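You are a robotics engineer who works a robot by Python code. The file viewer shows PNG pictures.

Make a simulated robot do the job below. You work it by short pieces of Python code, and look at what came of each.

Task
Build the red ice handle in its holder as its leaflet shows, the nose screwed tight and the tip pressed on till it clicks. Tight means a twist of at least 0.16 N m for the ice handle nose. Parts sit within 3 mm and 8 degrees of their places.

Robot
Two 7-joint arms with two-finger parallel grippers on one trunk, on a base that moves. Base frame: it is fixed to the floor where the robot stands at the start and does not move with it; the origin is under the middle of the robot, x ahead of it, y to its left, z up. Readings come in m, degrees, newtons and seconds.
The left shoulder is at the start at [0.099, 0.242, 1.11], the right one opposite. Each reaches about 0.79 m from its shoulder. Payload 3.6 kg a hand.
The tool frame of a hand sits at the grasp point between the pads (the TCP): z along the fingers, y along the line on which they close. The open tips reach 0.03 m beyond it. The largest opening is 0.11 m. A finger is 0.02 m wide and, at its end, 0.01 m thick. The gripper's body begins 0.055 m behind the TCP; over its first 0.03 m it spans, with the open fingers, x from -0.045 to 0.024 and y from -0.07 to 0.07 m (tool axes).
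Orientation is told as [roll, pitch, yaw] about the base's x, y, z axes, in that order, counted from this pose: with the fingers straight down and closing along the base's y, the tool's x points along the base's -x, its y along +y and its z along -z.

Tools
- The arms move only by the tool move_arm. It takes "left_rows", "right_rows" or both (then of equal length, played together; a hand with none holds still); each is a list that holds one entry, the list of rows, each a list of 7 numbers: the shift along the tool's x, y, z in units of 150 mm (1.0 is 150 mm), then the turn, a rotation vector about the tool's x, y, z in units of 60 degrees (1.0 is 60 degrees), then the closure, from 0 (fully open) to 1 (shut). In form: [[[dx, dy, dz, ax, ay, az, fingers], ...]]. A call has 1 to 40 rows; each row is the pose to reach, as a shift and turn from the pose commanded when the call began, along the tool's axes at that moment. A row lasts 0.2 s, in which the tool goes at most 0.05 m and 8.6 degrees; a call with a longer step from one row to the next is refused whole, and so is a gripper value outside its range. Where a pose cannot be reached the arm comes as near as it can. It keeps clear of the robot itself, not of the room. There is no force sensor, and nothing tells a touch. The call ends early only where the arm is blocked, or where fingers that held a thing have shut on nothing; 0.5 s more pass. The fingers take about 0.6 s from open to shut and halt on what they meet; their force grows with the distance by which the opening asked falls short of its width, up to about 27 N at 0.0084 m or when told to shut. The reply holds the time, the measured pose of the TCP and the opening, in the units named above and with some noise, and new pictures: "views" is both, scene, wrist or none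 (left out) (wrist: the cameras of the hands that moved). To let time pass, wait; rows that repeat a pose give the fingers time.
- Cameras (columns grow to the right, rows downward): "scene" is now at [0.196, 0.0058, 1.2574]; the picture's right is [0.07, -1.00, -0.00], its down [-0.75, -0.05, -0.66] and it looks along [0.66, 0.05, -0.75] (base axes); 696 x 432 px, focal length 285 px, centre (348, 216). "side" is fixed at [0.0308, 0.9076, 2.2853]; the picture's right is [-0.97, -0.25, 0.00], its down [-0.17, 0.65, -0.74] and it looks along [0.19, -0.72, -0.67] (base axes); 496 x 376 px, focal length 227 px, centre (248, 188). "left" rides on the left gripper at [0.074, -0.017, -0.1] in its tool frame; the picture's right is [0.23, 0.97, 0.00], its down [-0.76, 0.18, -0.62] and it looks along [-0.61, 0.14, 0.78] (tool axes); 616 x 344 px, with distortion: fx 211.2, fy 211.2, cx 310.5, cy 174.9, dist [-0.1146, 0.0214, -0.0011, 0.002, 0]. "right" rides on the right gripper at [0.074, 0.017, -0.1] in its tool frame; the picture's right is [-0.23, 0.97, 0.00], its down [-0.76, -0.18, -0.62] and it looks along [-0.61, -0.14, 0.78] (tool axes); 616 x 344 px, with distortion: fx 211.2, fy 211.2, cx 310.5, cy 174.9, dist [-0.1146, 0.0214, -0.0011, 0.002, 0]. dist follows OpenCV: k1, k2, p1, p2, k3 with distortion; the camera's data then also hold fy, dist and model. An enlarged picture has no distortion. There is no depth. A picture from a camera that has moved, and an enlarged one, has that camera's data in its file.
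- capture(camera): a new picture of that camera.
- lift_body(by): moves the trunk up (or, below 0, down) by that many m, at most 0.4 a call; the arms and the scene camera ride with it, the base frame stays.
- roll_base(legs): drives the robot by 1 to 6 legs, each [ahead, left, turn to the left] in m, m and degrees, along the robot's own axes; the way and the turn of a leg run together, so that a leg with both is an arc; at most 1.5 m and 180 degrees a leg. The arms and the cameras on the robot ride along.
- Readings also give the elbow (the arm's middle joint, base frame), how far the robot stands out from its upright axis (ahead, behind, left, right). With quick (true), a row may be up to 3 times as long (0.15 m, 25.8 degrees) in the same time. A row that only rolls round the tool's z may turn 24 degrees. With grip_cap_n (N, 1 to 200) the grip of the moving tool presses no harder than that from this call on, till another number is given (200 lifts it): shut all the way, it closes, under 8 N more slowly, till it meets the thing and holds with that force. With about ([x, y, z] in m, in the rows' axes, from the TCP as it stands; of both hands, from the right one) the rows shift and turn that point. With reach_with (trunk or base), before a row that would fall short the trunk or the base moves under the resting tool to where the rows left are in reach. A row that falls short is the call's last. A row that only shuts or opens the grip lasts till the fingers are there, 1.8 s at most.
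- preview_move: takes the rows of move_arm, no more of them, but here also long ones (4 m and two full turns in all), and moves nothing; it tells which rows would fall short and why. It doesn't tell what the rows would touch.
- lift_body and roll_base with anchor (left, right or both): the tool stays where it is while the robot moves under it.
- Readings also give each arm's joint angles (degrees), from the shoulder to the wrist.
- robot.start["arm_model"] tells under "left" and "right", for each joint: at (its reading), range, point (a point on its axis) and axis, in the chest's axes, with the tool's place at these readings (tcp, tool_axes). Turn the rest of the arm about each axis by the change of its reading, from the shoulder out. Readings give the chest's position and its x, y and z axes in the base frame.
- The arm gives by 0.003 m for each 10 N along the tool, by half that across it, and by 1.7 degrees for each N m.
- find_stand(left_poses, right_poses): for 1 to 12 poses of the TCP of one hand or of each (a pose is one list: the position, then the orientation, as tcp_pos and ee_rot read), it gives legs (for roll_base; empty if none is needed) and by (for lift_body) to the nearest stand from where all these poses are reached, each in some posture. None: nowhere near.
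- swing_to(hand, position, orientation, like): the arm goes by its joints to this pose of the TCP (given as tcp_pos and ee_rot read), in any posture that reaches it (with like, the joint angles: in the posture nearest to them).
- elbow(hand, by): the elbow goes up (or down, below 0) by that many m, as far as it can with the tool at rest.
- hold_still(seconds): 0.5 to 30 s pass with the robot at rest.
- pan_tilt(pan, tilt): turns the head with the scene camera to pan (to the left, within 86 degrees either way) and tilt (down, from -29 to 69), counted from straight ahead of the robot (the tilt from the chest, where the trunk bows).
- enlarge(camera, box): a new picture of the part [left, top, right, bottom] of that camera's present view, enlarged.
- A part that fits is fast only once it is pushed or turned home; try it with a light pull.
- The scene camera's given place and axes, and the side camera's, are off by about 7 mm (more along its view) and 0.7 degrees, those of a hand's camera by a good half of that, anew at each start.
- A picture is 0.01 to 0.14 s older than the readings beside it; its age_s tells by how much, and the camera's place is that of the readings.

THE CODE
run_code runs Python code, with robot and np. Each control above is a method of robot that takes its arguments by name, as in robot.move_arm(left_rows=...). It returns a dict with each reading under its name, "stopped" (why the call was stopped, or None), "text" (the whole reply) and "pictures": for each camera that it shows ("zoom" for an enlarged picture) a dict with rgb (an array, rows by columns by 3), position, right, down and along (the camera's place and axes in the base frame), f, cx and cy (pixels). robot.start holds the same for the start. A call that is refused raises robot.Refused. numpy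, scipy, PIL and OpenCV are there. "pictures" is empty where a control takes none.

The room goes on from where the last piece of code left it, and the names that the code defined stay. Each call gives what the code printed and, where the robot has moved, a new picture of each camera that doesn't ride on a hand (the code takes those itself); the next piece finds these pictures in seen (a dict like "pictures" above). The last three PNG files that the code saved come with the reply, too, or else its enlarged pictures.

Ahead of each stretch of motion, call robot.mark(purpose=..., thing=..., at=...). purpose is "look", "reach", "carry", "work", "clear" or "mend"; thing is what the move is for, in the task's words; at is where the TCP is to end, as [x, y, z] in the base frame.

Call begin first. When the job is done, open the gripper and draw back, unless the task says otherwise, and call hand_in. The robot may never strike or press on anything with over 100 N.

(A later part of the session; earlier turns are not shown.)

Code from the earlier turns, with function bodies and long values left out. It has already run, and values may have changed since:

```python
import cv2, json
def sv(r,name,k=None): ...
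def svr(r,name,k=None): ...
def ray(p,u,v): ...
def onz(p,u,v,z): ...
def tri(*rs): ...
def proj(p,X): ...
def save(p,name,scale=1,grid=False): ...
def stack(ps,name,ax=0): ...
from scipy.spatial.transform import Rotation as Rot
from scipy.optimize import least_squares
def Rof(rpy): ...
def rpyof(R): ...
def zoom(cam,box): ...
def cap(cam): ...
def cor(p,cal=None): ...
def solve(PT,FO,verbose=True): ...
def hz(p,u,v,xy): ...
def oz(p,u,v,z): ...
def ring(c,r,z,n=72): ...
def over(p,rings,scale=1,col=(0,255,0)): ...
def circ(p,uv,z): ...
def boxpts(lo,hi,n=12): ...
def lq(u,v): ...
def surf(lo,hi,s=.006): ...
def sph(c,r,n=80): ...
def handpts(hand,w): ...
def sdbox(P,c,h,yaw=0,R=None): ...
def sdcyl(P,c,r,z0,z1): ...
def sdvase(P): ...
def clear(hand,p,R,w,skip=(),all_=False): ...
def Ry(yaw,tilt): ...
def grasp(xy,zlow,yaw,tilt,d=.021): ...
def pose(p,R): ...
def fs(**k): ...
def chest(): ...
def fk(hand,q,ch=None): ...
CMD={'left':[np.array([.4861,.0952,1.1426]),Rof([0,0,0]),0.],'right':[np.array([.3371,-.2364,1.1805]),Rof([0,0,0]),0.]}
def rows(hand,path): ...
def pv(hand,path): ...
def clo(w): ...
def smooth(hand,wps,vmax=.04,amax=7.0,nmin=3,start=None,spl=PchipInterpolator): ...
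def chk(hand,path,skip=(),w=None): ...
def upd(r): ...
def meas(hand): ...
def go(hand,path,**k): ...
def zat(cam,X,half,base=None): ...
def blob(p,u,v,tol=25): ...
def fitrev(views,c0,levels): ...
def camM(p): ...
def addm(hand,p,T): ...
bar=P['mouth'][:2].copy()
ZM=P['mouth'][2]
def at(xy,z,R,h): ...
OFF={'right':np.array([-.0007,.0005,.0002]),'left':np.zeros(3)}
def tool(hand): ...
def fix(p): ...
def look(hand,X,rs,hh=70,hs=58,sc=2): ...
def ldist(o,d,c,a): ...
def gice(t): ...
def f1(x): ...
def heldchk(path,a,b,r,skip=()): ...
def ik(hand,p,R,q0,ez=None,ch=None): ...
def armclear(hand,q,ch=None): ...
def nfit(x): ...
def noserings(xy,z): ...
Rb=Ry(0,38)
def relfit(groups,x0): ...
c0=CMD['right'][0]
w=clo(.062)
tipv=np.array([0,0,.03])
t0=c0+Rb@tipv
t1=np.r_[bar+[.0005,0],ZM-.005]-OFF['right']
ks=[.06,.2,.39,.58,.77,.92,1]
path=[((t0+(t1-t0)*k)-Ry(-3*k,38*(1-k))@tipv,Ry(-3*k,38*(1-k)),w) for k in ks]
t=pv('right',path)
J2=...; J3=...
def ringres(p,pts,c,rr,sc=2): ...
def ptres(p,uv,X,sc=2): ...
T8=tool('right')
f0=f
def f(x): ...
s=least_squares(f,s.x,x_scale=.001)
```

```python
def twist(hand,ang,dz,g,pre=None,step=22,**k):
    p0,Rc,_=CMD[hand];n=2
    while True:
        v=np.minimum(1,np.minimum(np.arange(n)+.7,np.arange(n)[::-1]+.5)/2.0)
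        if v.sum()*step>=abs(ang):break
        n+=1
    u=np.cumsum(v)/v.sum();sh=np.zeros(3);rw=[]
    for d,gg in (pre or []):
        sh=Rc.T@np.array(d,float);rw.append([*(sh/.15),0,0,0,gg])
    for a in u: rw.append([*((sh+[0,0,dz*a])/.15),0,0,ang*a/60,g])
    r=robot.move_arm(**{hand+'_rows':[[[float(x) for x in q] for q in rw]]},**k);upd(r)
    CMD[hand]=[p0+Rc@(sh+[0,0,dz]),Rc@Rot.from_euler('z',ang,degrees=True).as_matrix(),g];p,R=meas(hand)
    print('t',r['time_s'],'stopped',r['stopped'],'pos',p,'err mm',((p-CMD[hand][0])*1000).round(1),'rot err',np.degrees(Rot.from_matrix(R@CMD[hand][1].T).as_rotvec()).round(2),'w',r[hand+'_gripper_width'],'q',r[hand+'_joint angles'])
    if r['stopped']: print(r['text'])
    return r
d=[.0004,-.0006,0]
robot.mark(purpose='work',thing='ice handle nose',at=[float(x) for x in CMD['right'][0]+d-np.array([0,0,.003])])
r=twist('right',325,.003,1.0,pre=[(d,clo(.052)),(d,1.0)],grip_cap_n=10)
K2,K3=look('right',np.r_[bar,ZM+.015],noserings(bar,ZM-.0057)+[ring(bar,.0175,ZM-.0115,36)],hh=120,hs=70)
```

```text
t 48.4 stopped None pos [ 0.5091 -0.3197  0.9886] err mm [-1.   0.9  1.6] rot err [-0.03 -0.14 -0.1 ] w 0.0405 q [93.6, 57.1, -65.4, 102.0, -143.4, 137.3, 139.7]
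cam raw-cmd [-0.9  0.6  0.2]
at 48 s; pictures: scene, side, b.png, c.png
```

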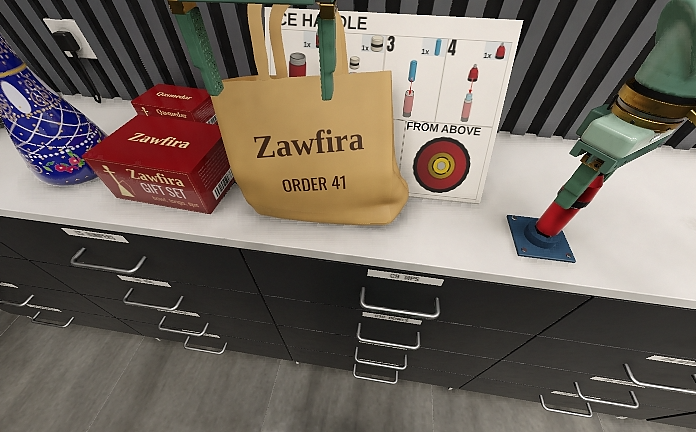

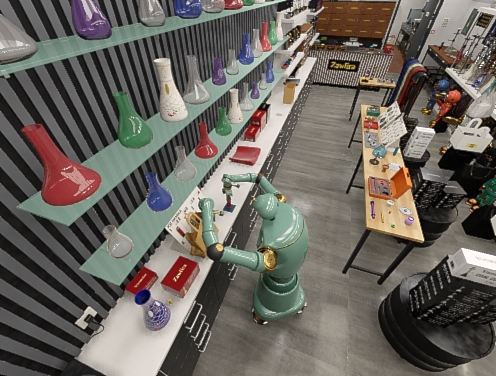

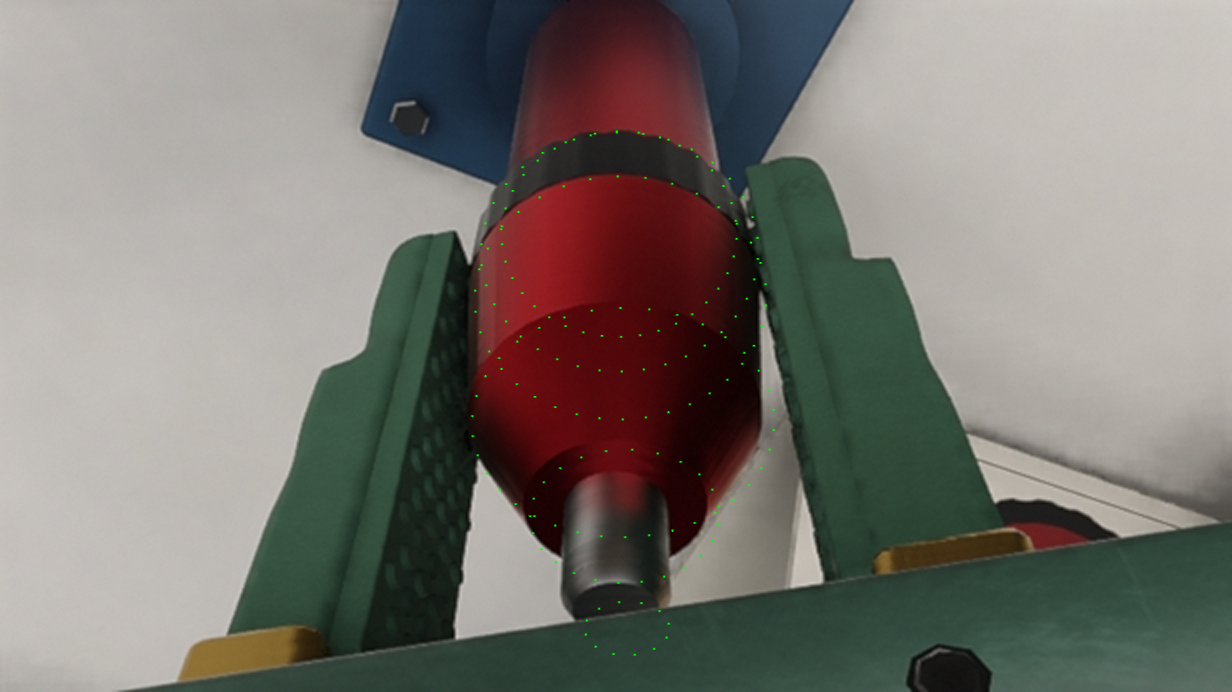

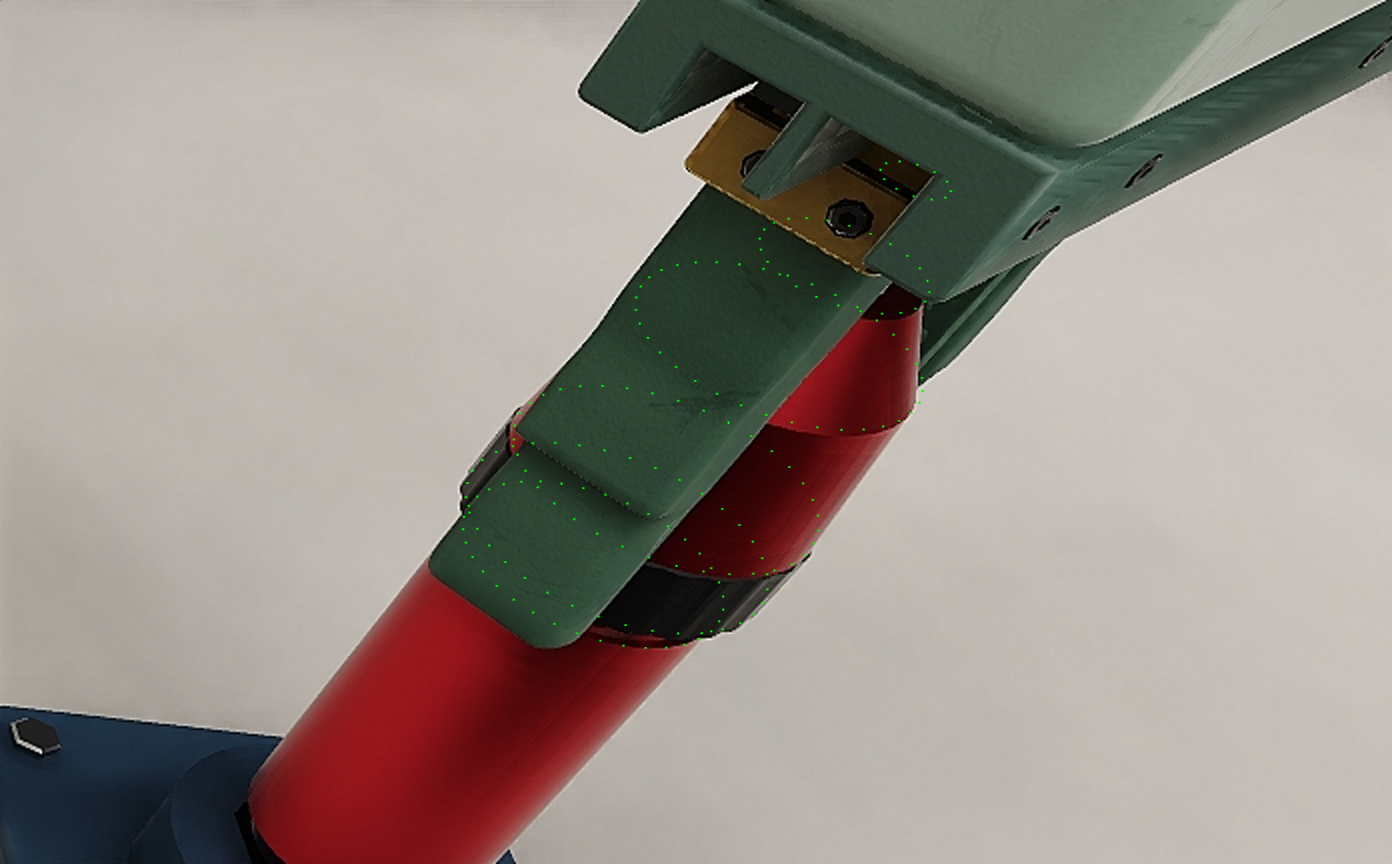

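```python
r=twist('right',-322,-.001,clo(.053),pre=[([0,0,0],clo(.053))],step=23.5)
L2,L3=look('right',np.r_[bar,ZM+.015],[],hh=120,hs=70)
def pegtop(p,z0):
    u,v=proj(cor(p),np.r_[bar,z0])[0];g_=cv2.GaussianBlur(p['rgb'].astype(np.float32).mean(2),(0,0),3)
    u=int(u);v=int(v);sub=g_[v-8:v+9,u-8:u+9];j=np.unravel_index(sub.argmin(),sub.shape)
    b=blob(p,u-8+j[1],v-8+j[0],14);return b,hz(p,b[0],b[1],bar)
print(pegtop(J3,1.0255),pegtop(L3,1.024))
robot.mark(purpose='work',thing='ice handle nose',at=[float(x) for x in CMD['right'][0]-np.array([0,0,.002])])
r=twist('right',325,.002,1.0,pre=[([0,0,0],1.0)])
K4,K5=look('right',np.r_[bar,ZM+.015],noserings(bar,ZM-.0057)+[ring(bar,.0175,ZM-.0115,36)],hh=120,hs=70)
save(L3,'a.png',2)
```

```text
t 52.5 stopped None pos [ 0.5095 -0.3202  0.9889] err mm [-0.6  0.4  0.9] rot err [ 0.2  -0.02  0.2 ] w 0.0536 q [124.2, 58.4, -106.0, 101.9, -113.9, 109.6, -167.6]
cam raw-cmd [-1.  -1.1  0.3]
((np.float64(457.5290023201856), np.float64(88.77494199535963), 431), (np.float64(1.02557525222861), np.float64(6.430234903778614e-05))) ((np.float64(450.89622641509436), np.float64(94.4245283018868), 424), (np.float64(1.0236957371045246), np.float64(0.00019819799598051472)))
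t 58.1 stopped None pos [ 0.5091 -0.3201  0.9866] err mm [-1.   0.5  0.6] rot err [-0.05  0.09 -0.  ] w 0.0396 q [93.3, 56.9, -65.3, 101.9, -143.6, 137.4, 142.6]
cam raw-cmd [ 0.3 -0.4 -0.2]
at 58 s; pictures: scene, side, b.png, c.png, a.png
```

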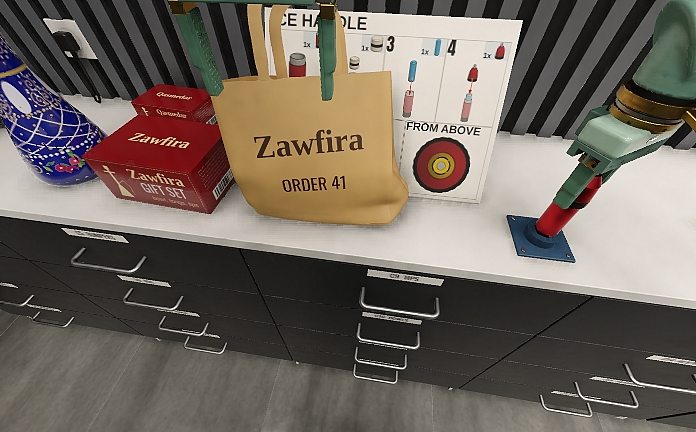

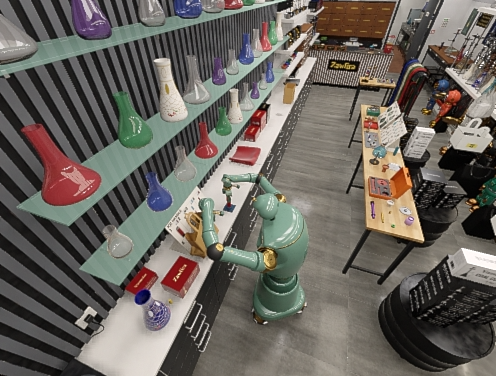

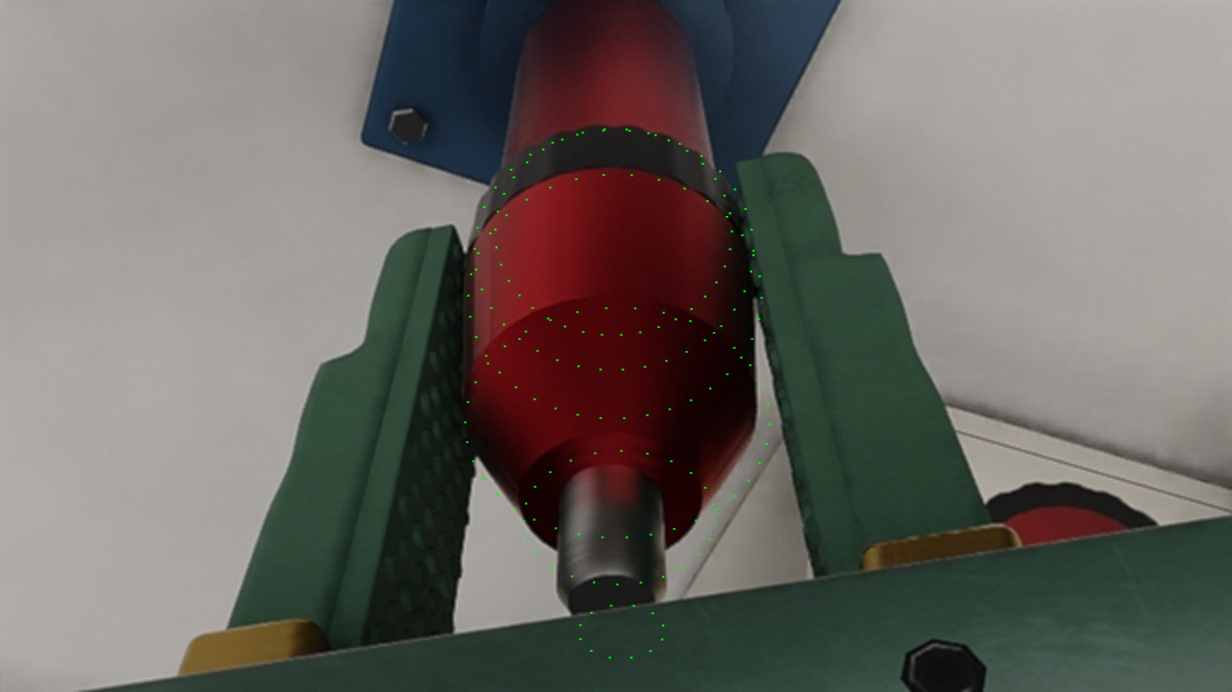

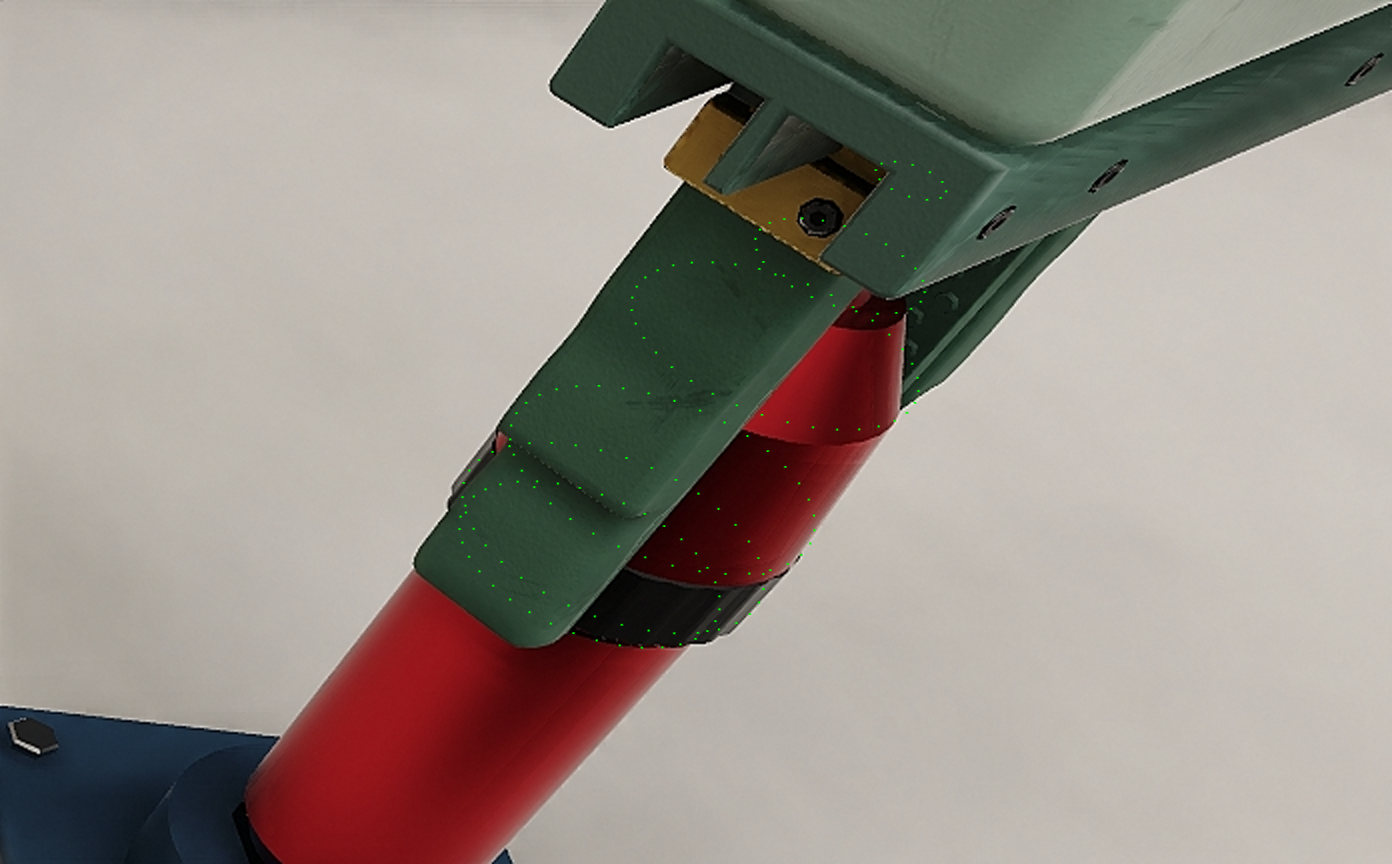

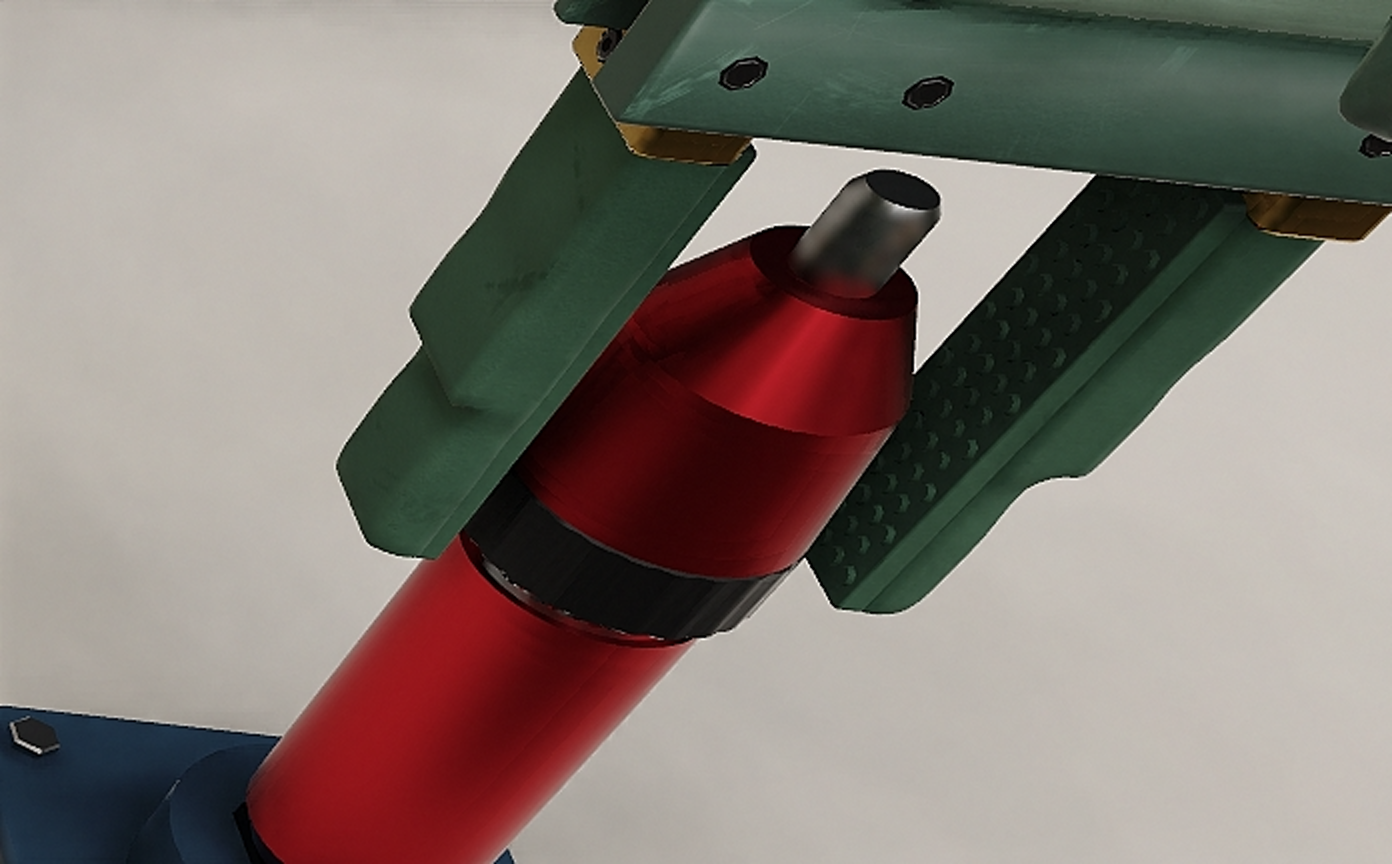

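```python
def knurl():
    p=fix(zoom('right',[262,118,364,176]));p['T']=tool('right');return p
def unwrap(p,T,zt=.0255,r0=.016,r1=.026,a0=-50,a1=75):
    a=np.radians(np.arange(a0,a1,.125));zz=np.linspace(.012,.04,110)
    A,Z=np.meshgrid(a,zz);Q=np.stack([.0202*np.cos(A),.0202*np.sin(A),Z],-1).reshape(-1,3)
    uv=proj(cor(p),T[0]+Q@T[1].T).reshape(*A.shape,2).astype(np.float32)
    im=cv2.remap(p['rgb'],uv[...,0],uv[...,1],cv2.INTER_CUBIC)
    return (255*(im/255.)**.6).astype(np.uint8)
N2e=knurl()
r=twist('right',-325,0,clo(.053),pre=[([0,0,0],clo(.053))],step=23.5)
L4,L5=look('right',np.r_[bar,ZM+.015],[],hh=120,hs=70);N3s=knurl()
print(pegtop(L5,1.022))
TL2=(N3s['T'][0]+[0,0,.002],N3s['T'][1])
stack([unwrap(L2,TL2),unwrap(N2e,N2e['T']),unwrap(N3s,N3s['T']),N3s],'a.png')
```

```text
t 62.1 stopped None pos [ 0.5099 -0.3222  0.9865] err mm [-0.2 -1.6  0.5] rot err [ 0.21  0.08 -0.  ] w 0.0531 q [123.9, 58.4, -105.9, 101.9, -113.9, 109.3, -167.2]
cam raw-cmd [-0.5 -1.   0.2]
((np.float64(429.66803278688525), np.float64(115.13627049180327), 976), (np.float64(1.0165226867368113), np.float64(0.0008488627809572196)))
at 62 s; pictures: scene, side, b.png, c.png, a.png
```

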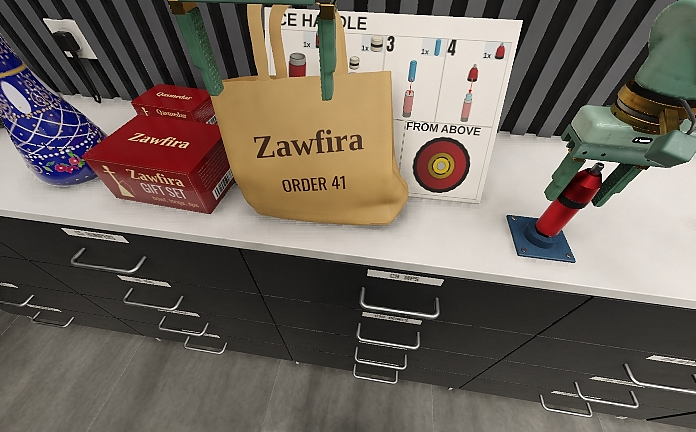

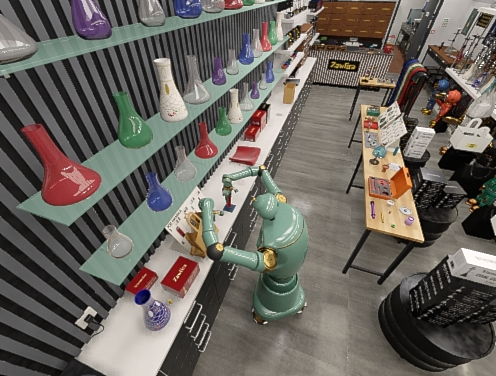

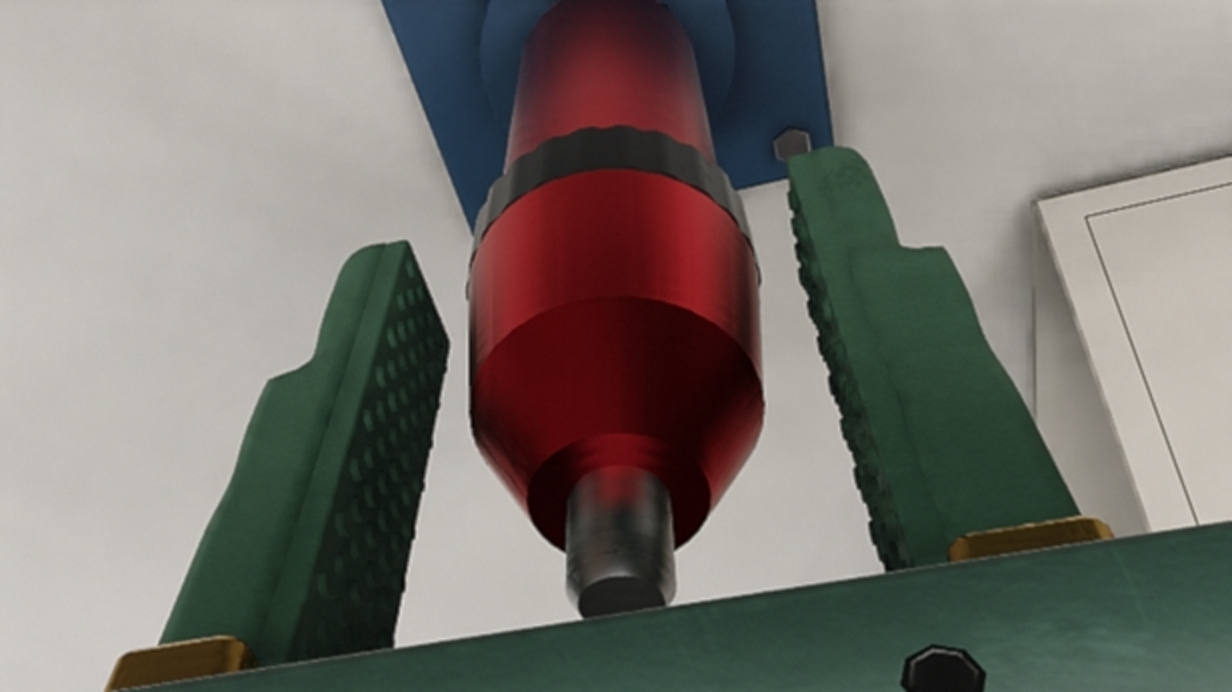

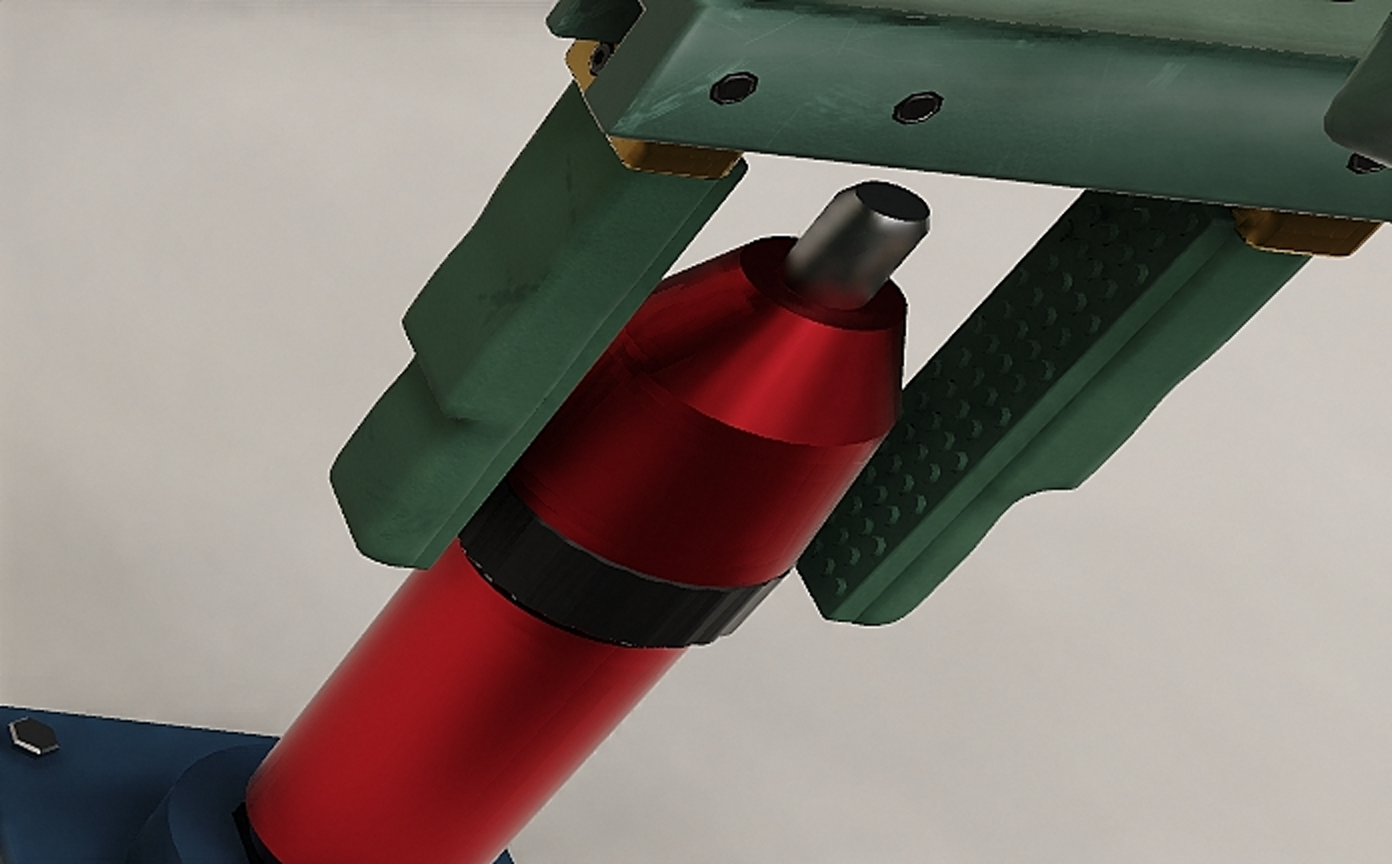

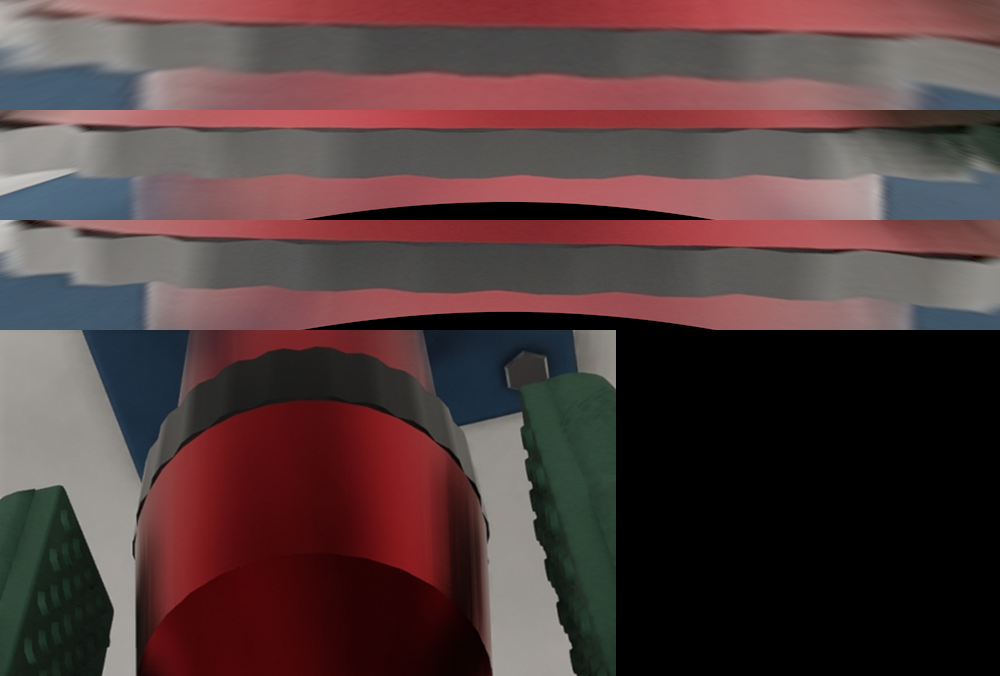

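```python
print(hz(L5,892/2,201/2,bar))
d=[0,.0004,0]
robot.mark(purpose='work',thing='ice handle nose',at=[float(x) for x in CMD['right'][0]-np.array([0,0,.0017])])
r=twist('right',325,.0017,1.0,pre=[(d,clo(.05)),(d,1.0)])
K6,K7=look('right',np.r_[bar,ZM+.015],noserings(bar,ZM-.0057)+[ring(bar,.0175,ZM-.0115,36)],hh=120,hs=70);N3e=knurl()
stack([unwrap(N3s,N3s['T']),unwrap(N3e,N3e['T']),N3e],'b.png')
```

```text
(np.float64(1.0218768862669143), np.float64(0.00014360718560712984))
t 67.4 stopped None pos [ 0.5099 -0.3207  0.9857] err mm [-0.2 -0.5  1.4] rot err [ 0.09  0.05 -0.2 ] w 0.0398 q [92.9, 57.0, -64.9, 102.0, -143.8, 137.4, 142.7]
cam raw-cmd [-0.4  0.2 -0.6]
at 67 s; pictures: scene, side, c.png, b.png
```

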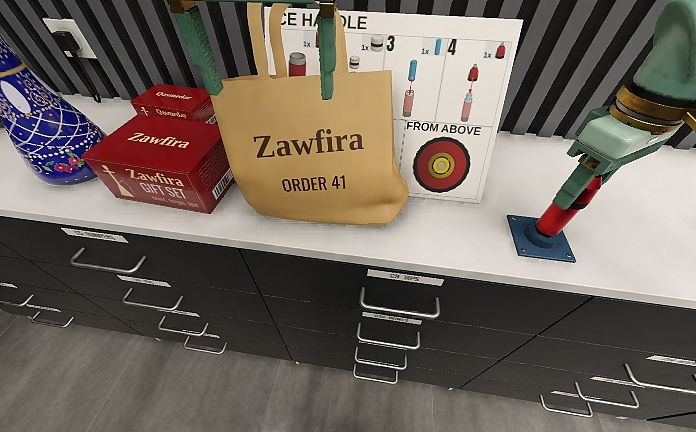

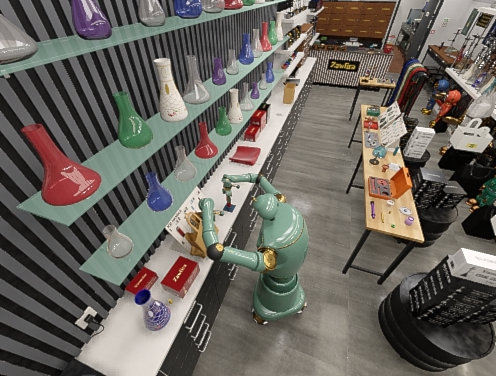

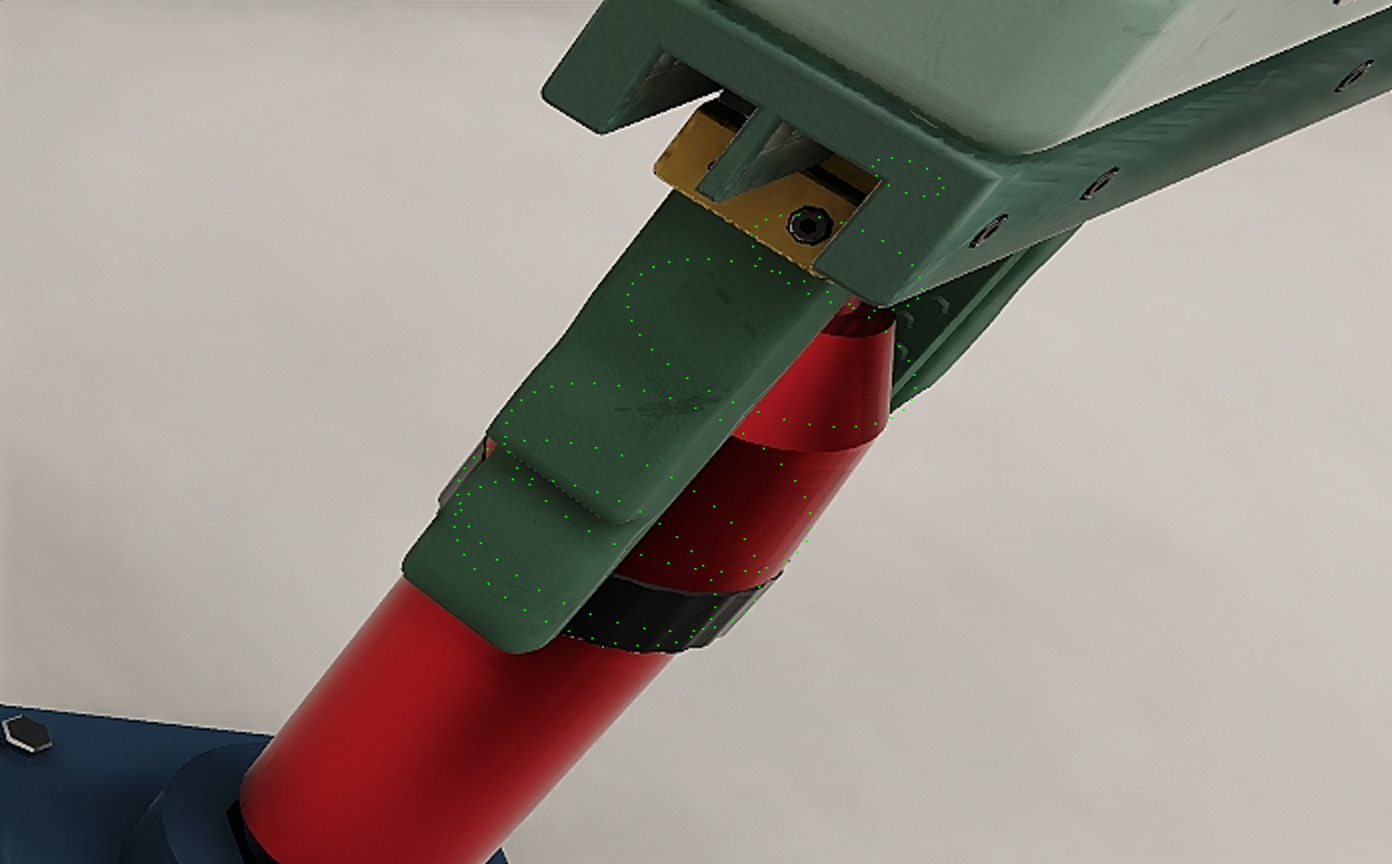

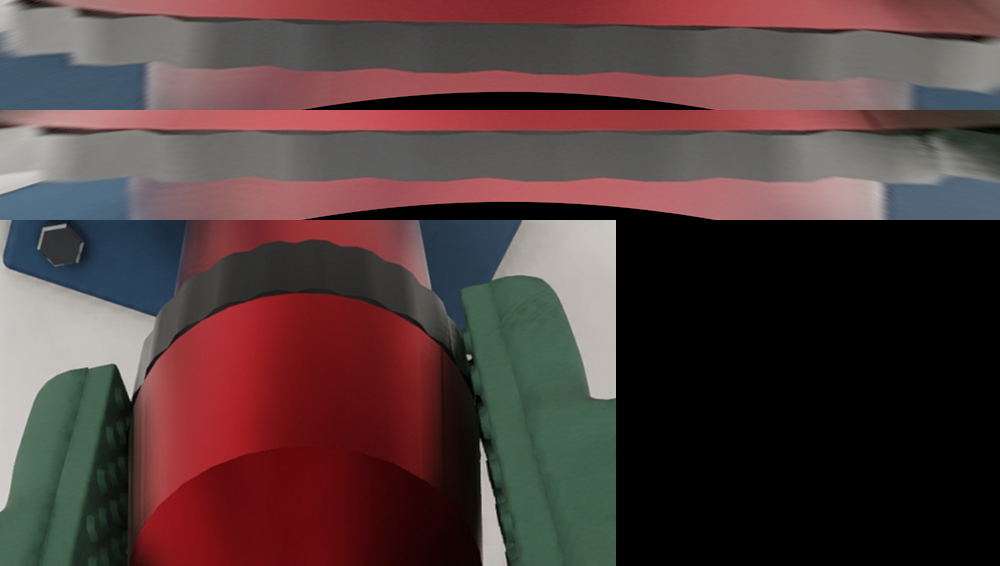

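```python
r=twist('right',-230,0,clo(.053),pre=[([0,0,0],clo(.053))],step=23.5)
L6,L7=look('right',np.r_[bar,ZM+.015],[],hh=120,hs=70);N4s=knurl();save(L7,'a.png',2)
robot.mark(purpose='work',thing='ice handle nose',at=[float(x) for x in CMD['right'][0]-np.array([0,0,.0006])])
r=twist('right',135,.0006,1.0,pre=[([0,0,0],1.0)],step=15,grip_cap_n=12)
K8,K9=look('right',np.r_[bar,ZM+.015],noserings(bar,ZM-.0057)+[ring(bar,.0175,ZM-.0115,36)],hh=120,hs=70);N4e=knurl();W4=cap('right')
stack([unwrap(N4s,N4s['T']),unwrap(N4e,N4e['T']),N4s,N4e],'b.png')
```

```text
t 70.7 stopped None pos [ 0.5106 -0.3194  0.9852] err mm [0.5 0.8 0.9] rot err [0.02 0.1  0.4 ] w 0.0531 q [117.0, 59.0, -97.0, 102.0, -119.7, 114.8, -74.6]
cam raw-cmd [-0.5 -1.7  0.4]
t 74.2 stopped None pos [ 0.5101 -0.3194  0.9847] err mm [0.  0.8 1. ] rot err [ 0.11 -0.17 -0.1 ] w 0.0409 q [104.6, 59.2, -80.9, 102.4, -130.3, 124.5, 56.0]
cam raw-cmd [-1.4  0.3  0.1]
at 74 s; pictures: scene, side, a.png, c.png, b.png
```

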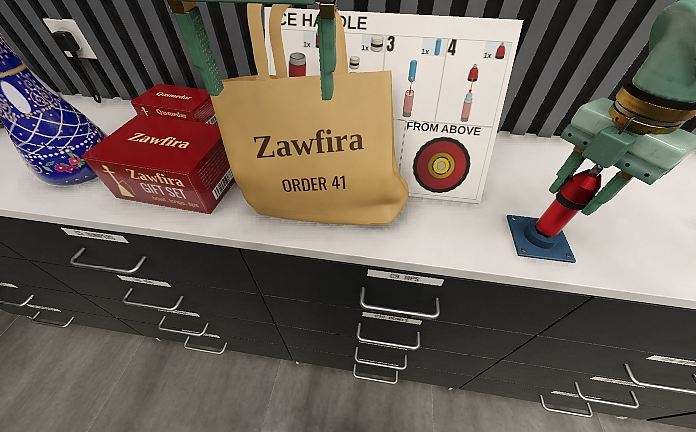

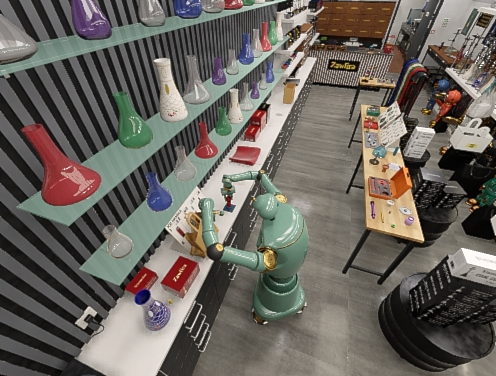

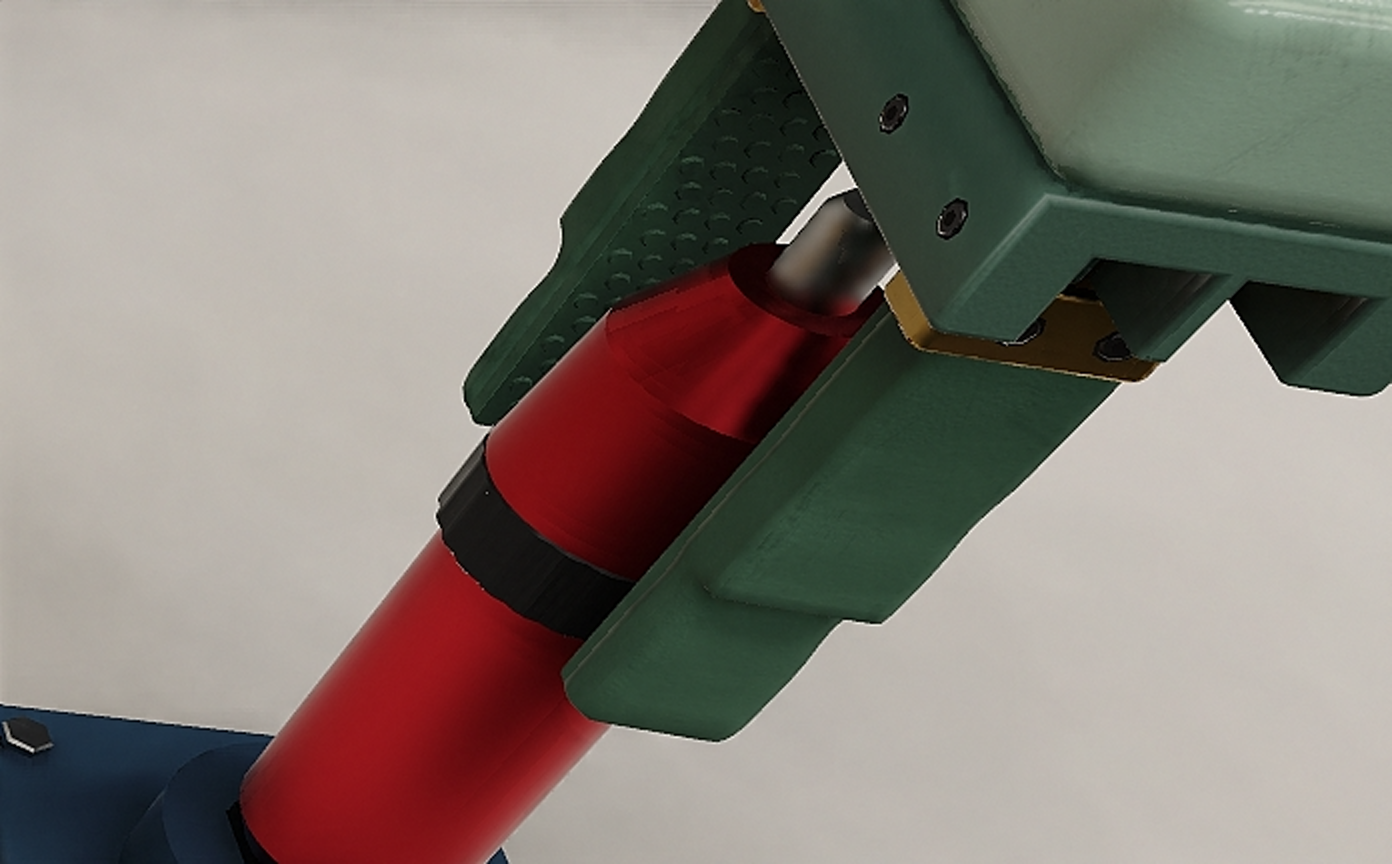

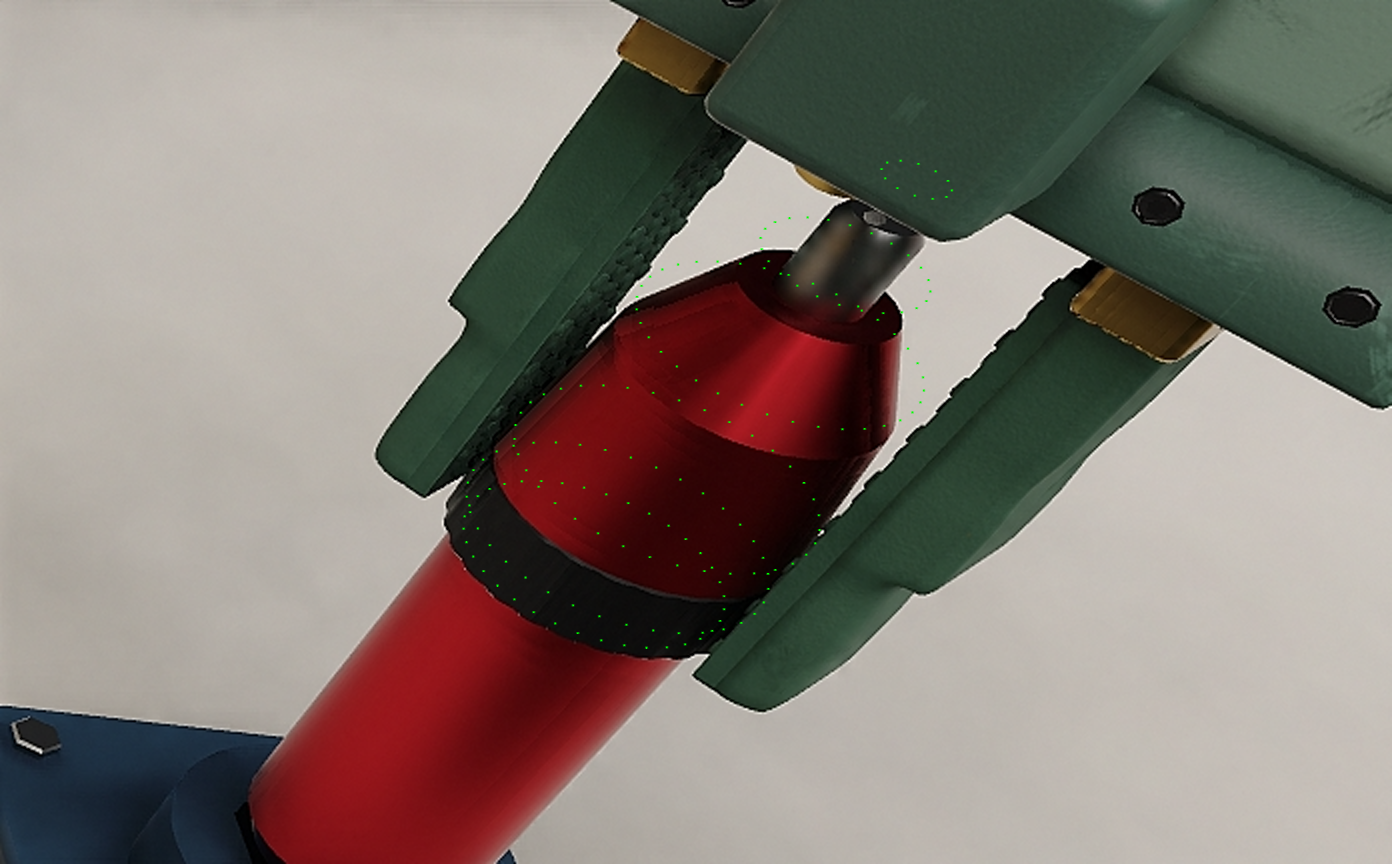

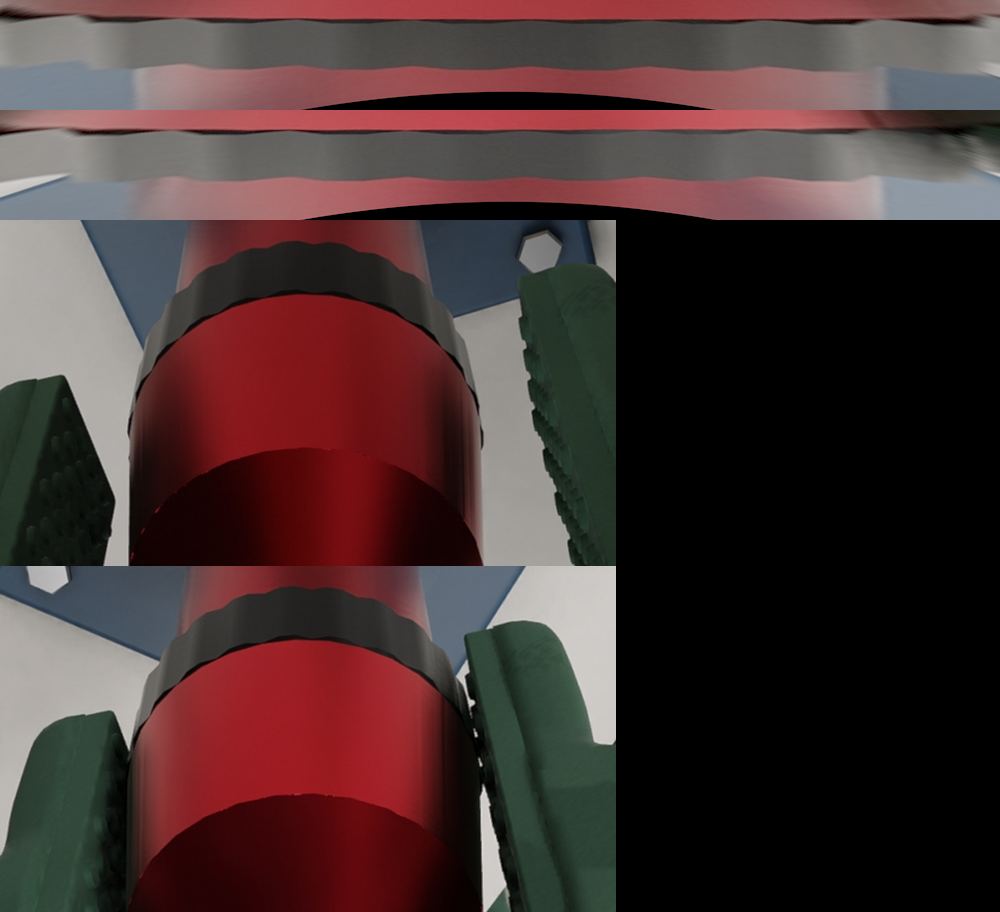

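```python
r=twist('right',97.5,.0004,1.0,step=15)
K10,K11=look('right',np.r_[bar,ZM+.015],noserings(bar,ZM-.0057)+[ring(bar,.0175,ZM-.0115,36)],hh=120,hs=70);N5e=knurl();W5=cap('right')
stack([unwrap(N4e,N4e['T']),unwrap(N5e,N5e['T']),N5e],'b.png')
```

```text
t 76.2 stopped None pos [ 0.5086 -0.3207  0.9841] err mm [-1.5 -0.5  0.8] rot err [-0.09  0.18  0.4 ] w 0.0409 q [93.4, 57.0, -65.9, 102.0, -143.0, 136.5, 145.3]
cam raw-cmd [-0.6 -0.5  0.2]
at 76 s; pictures: scene, side, c.png, b.png
```

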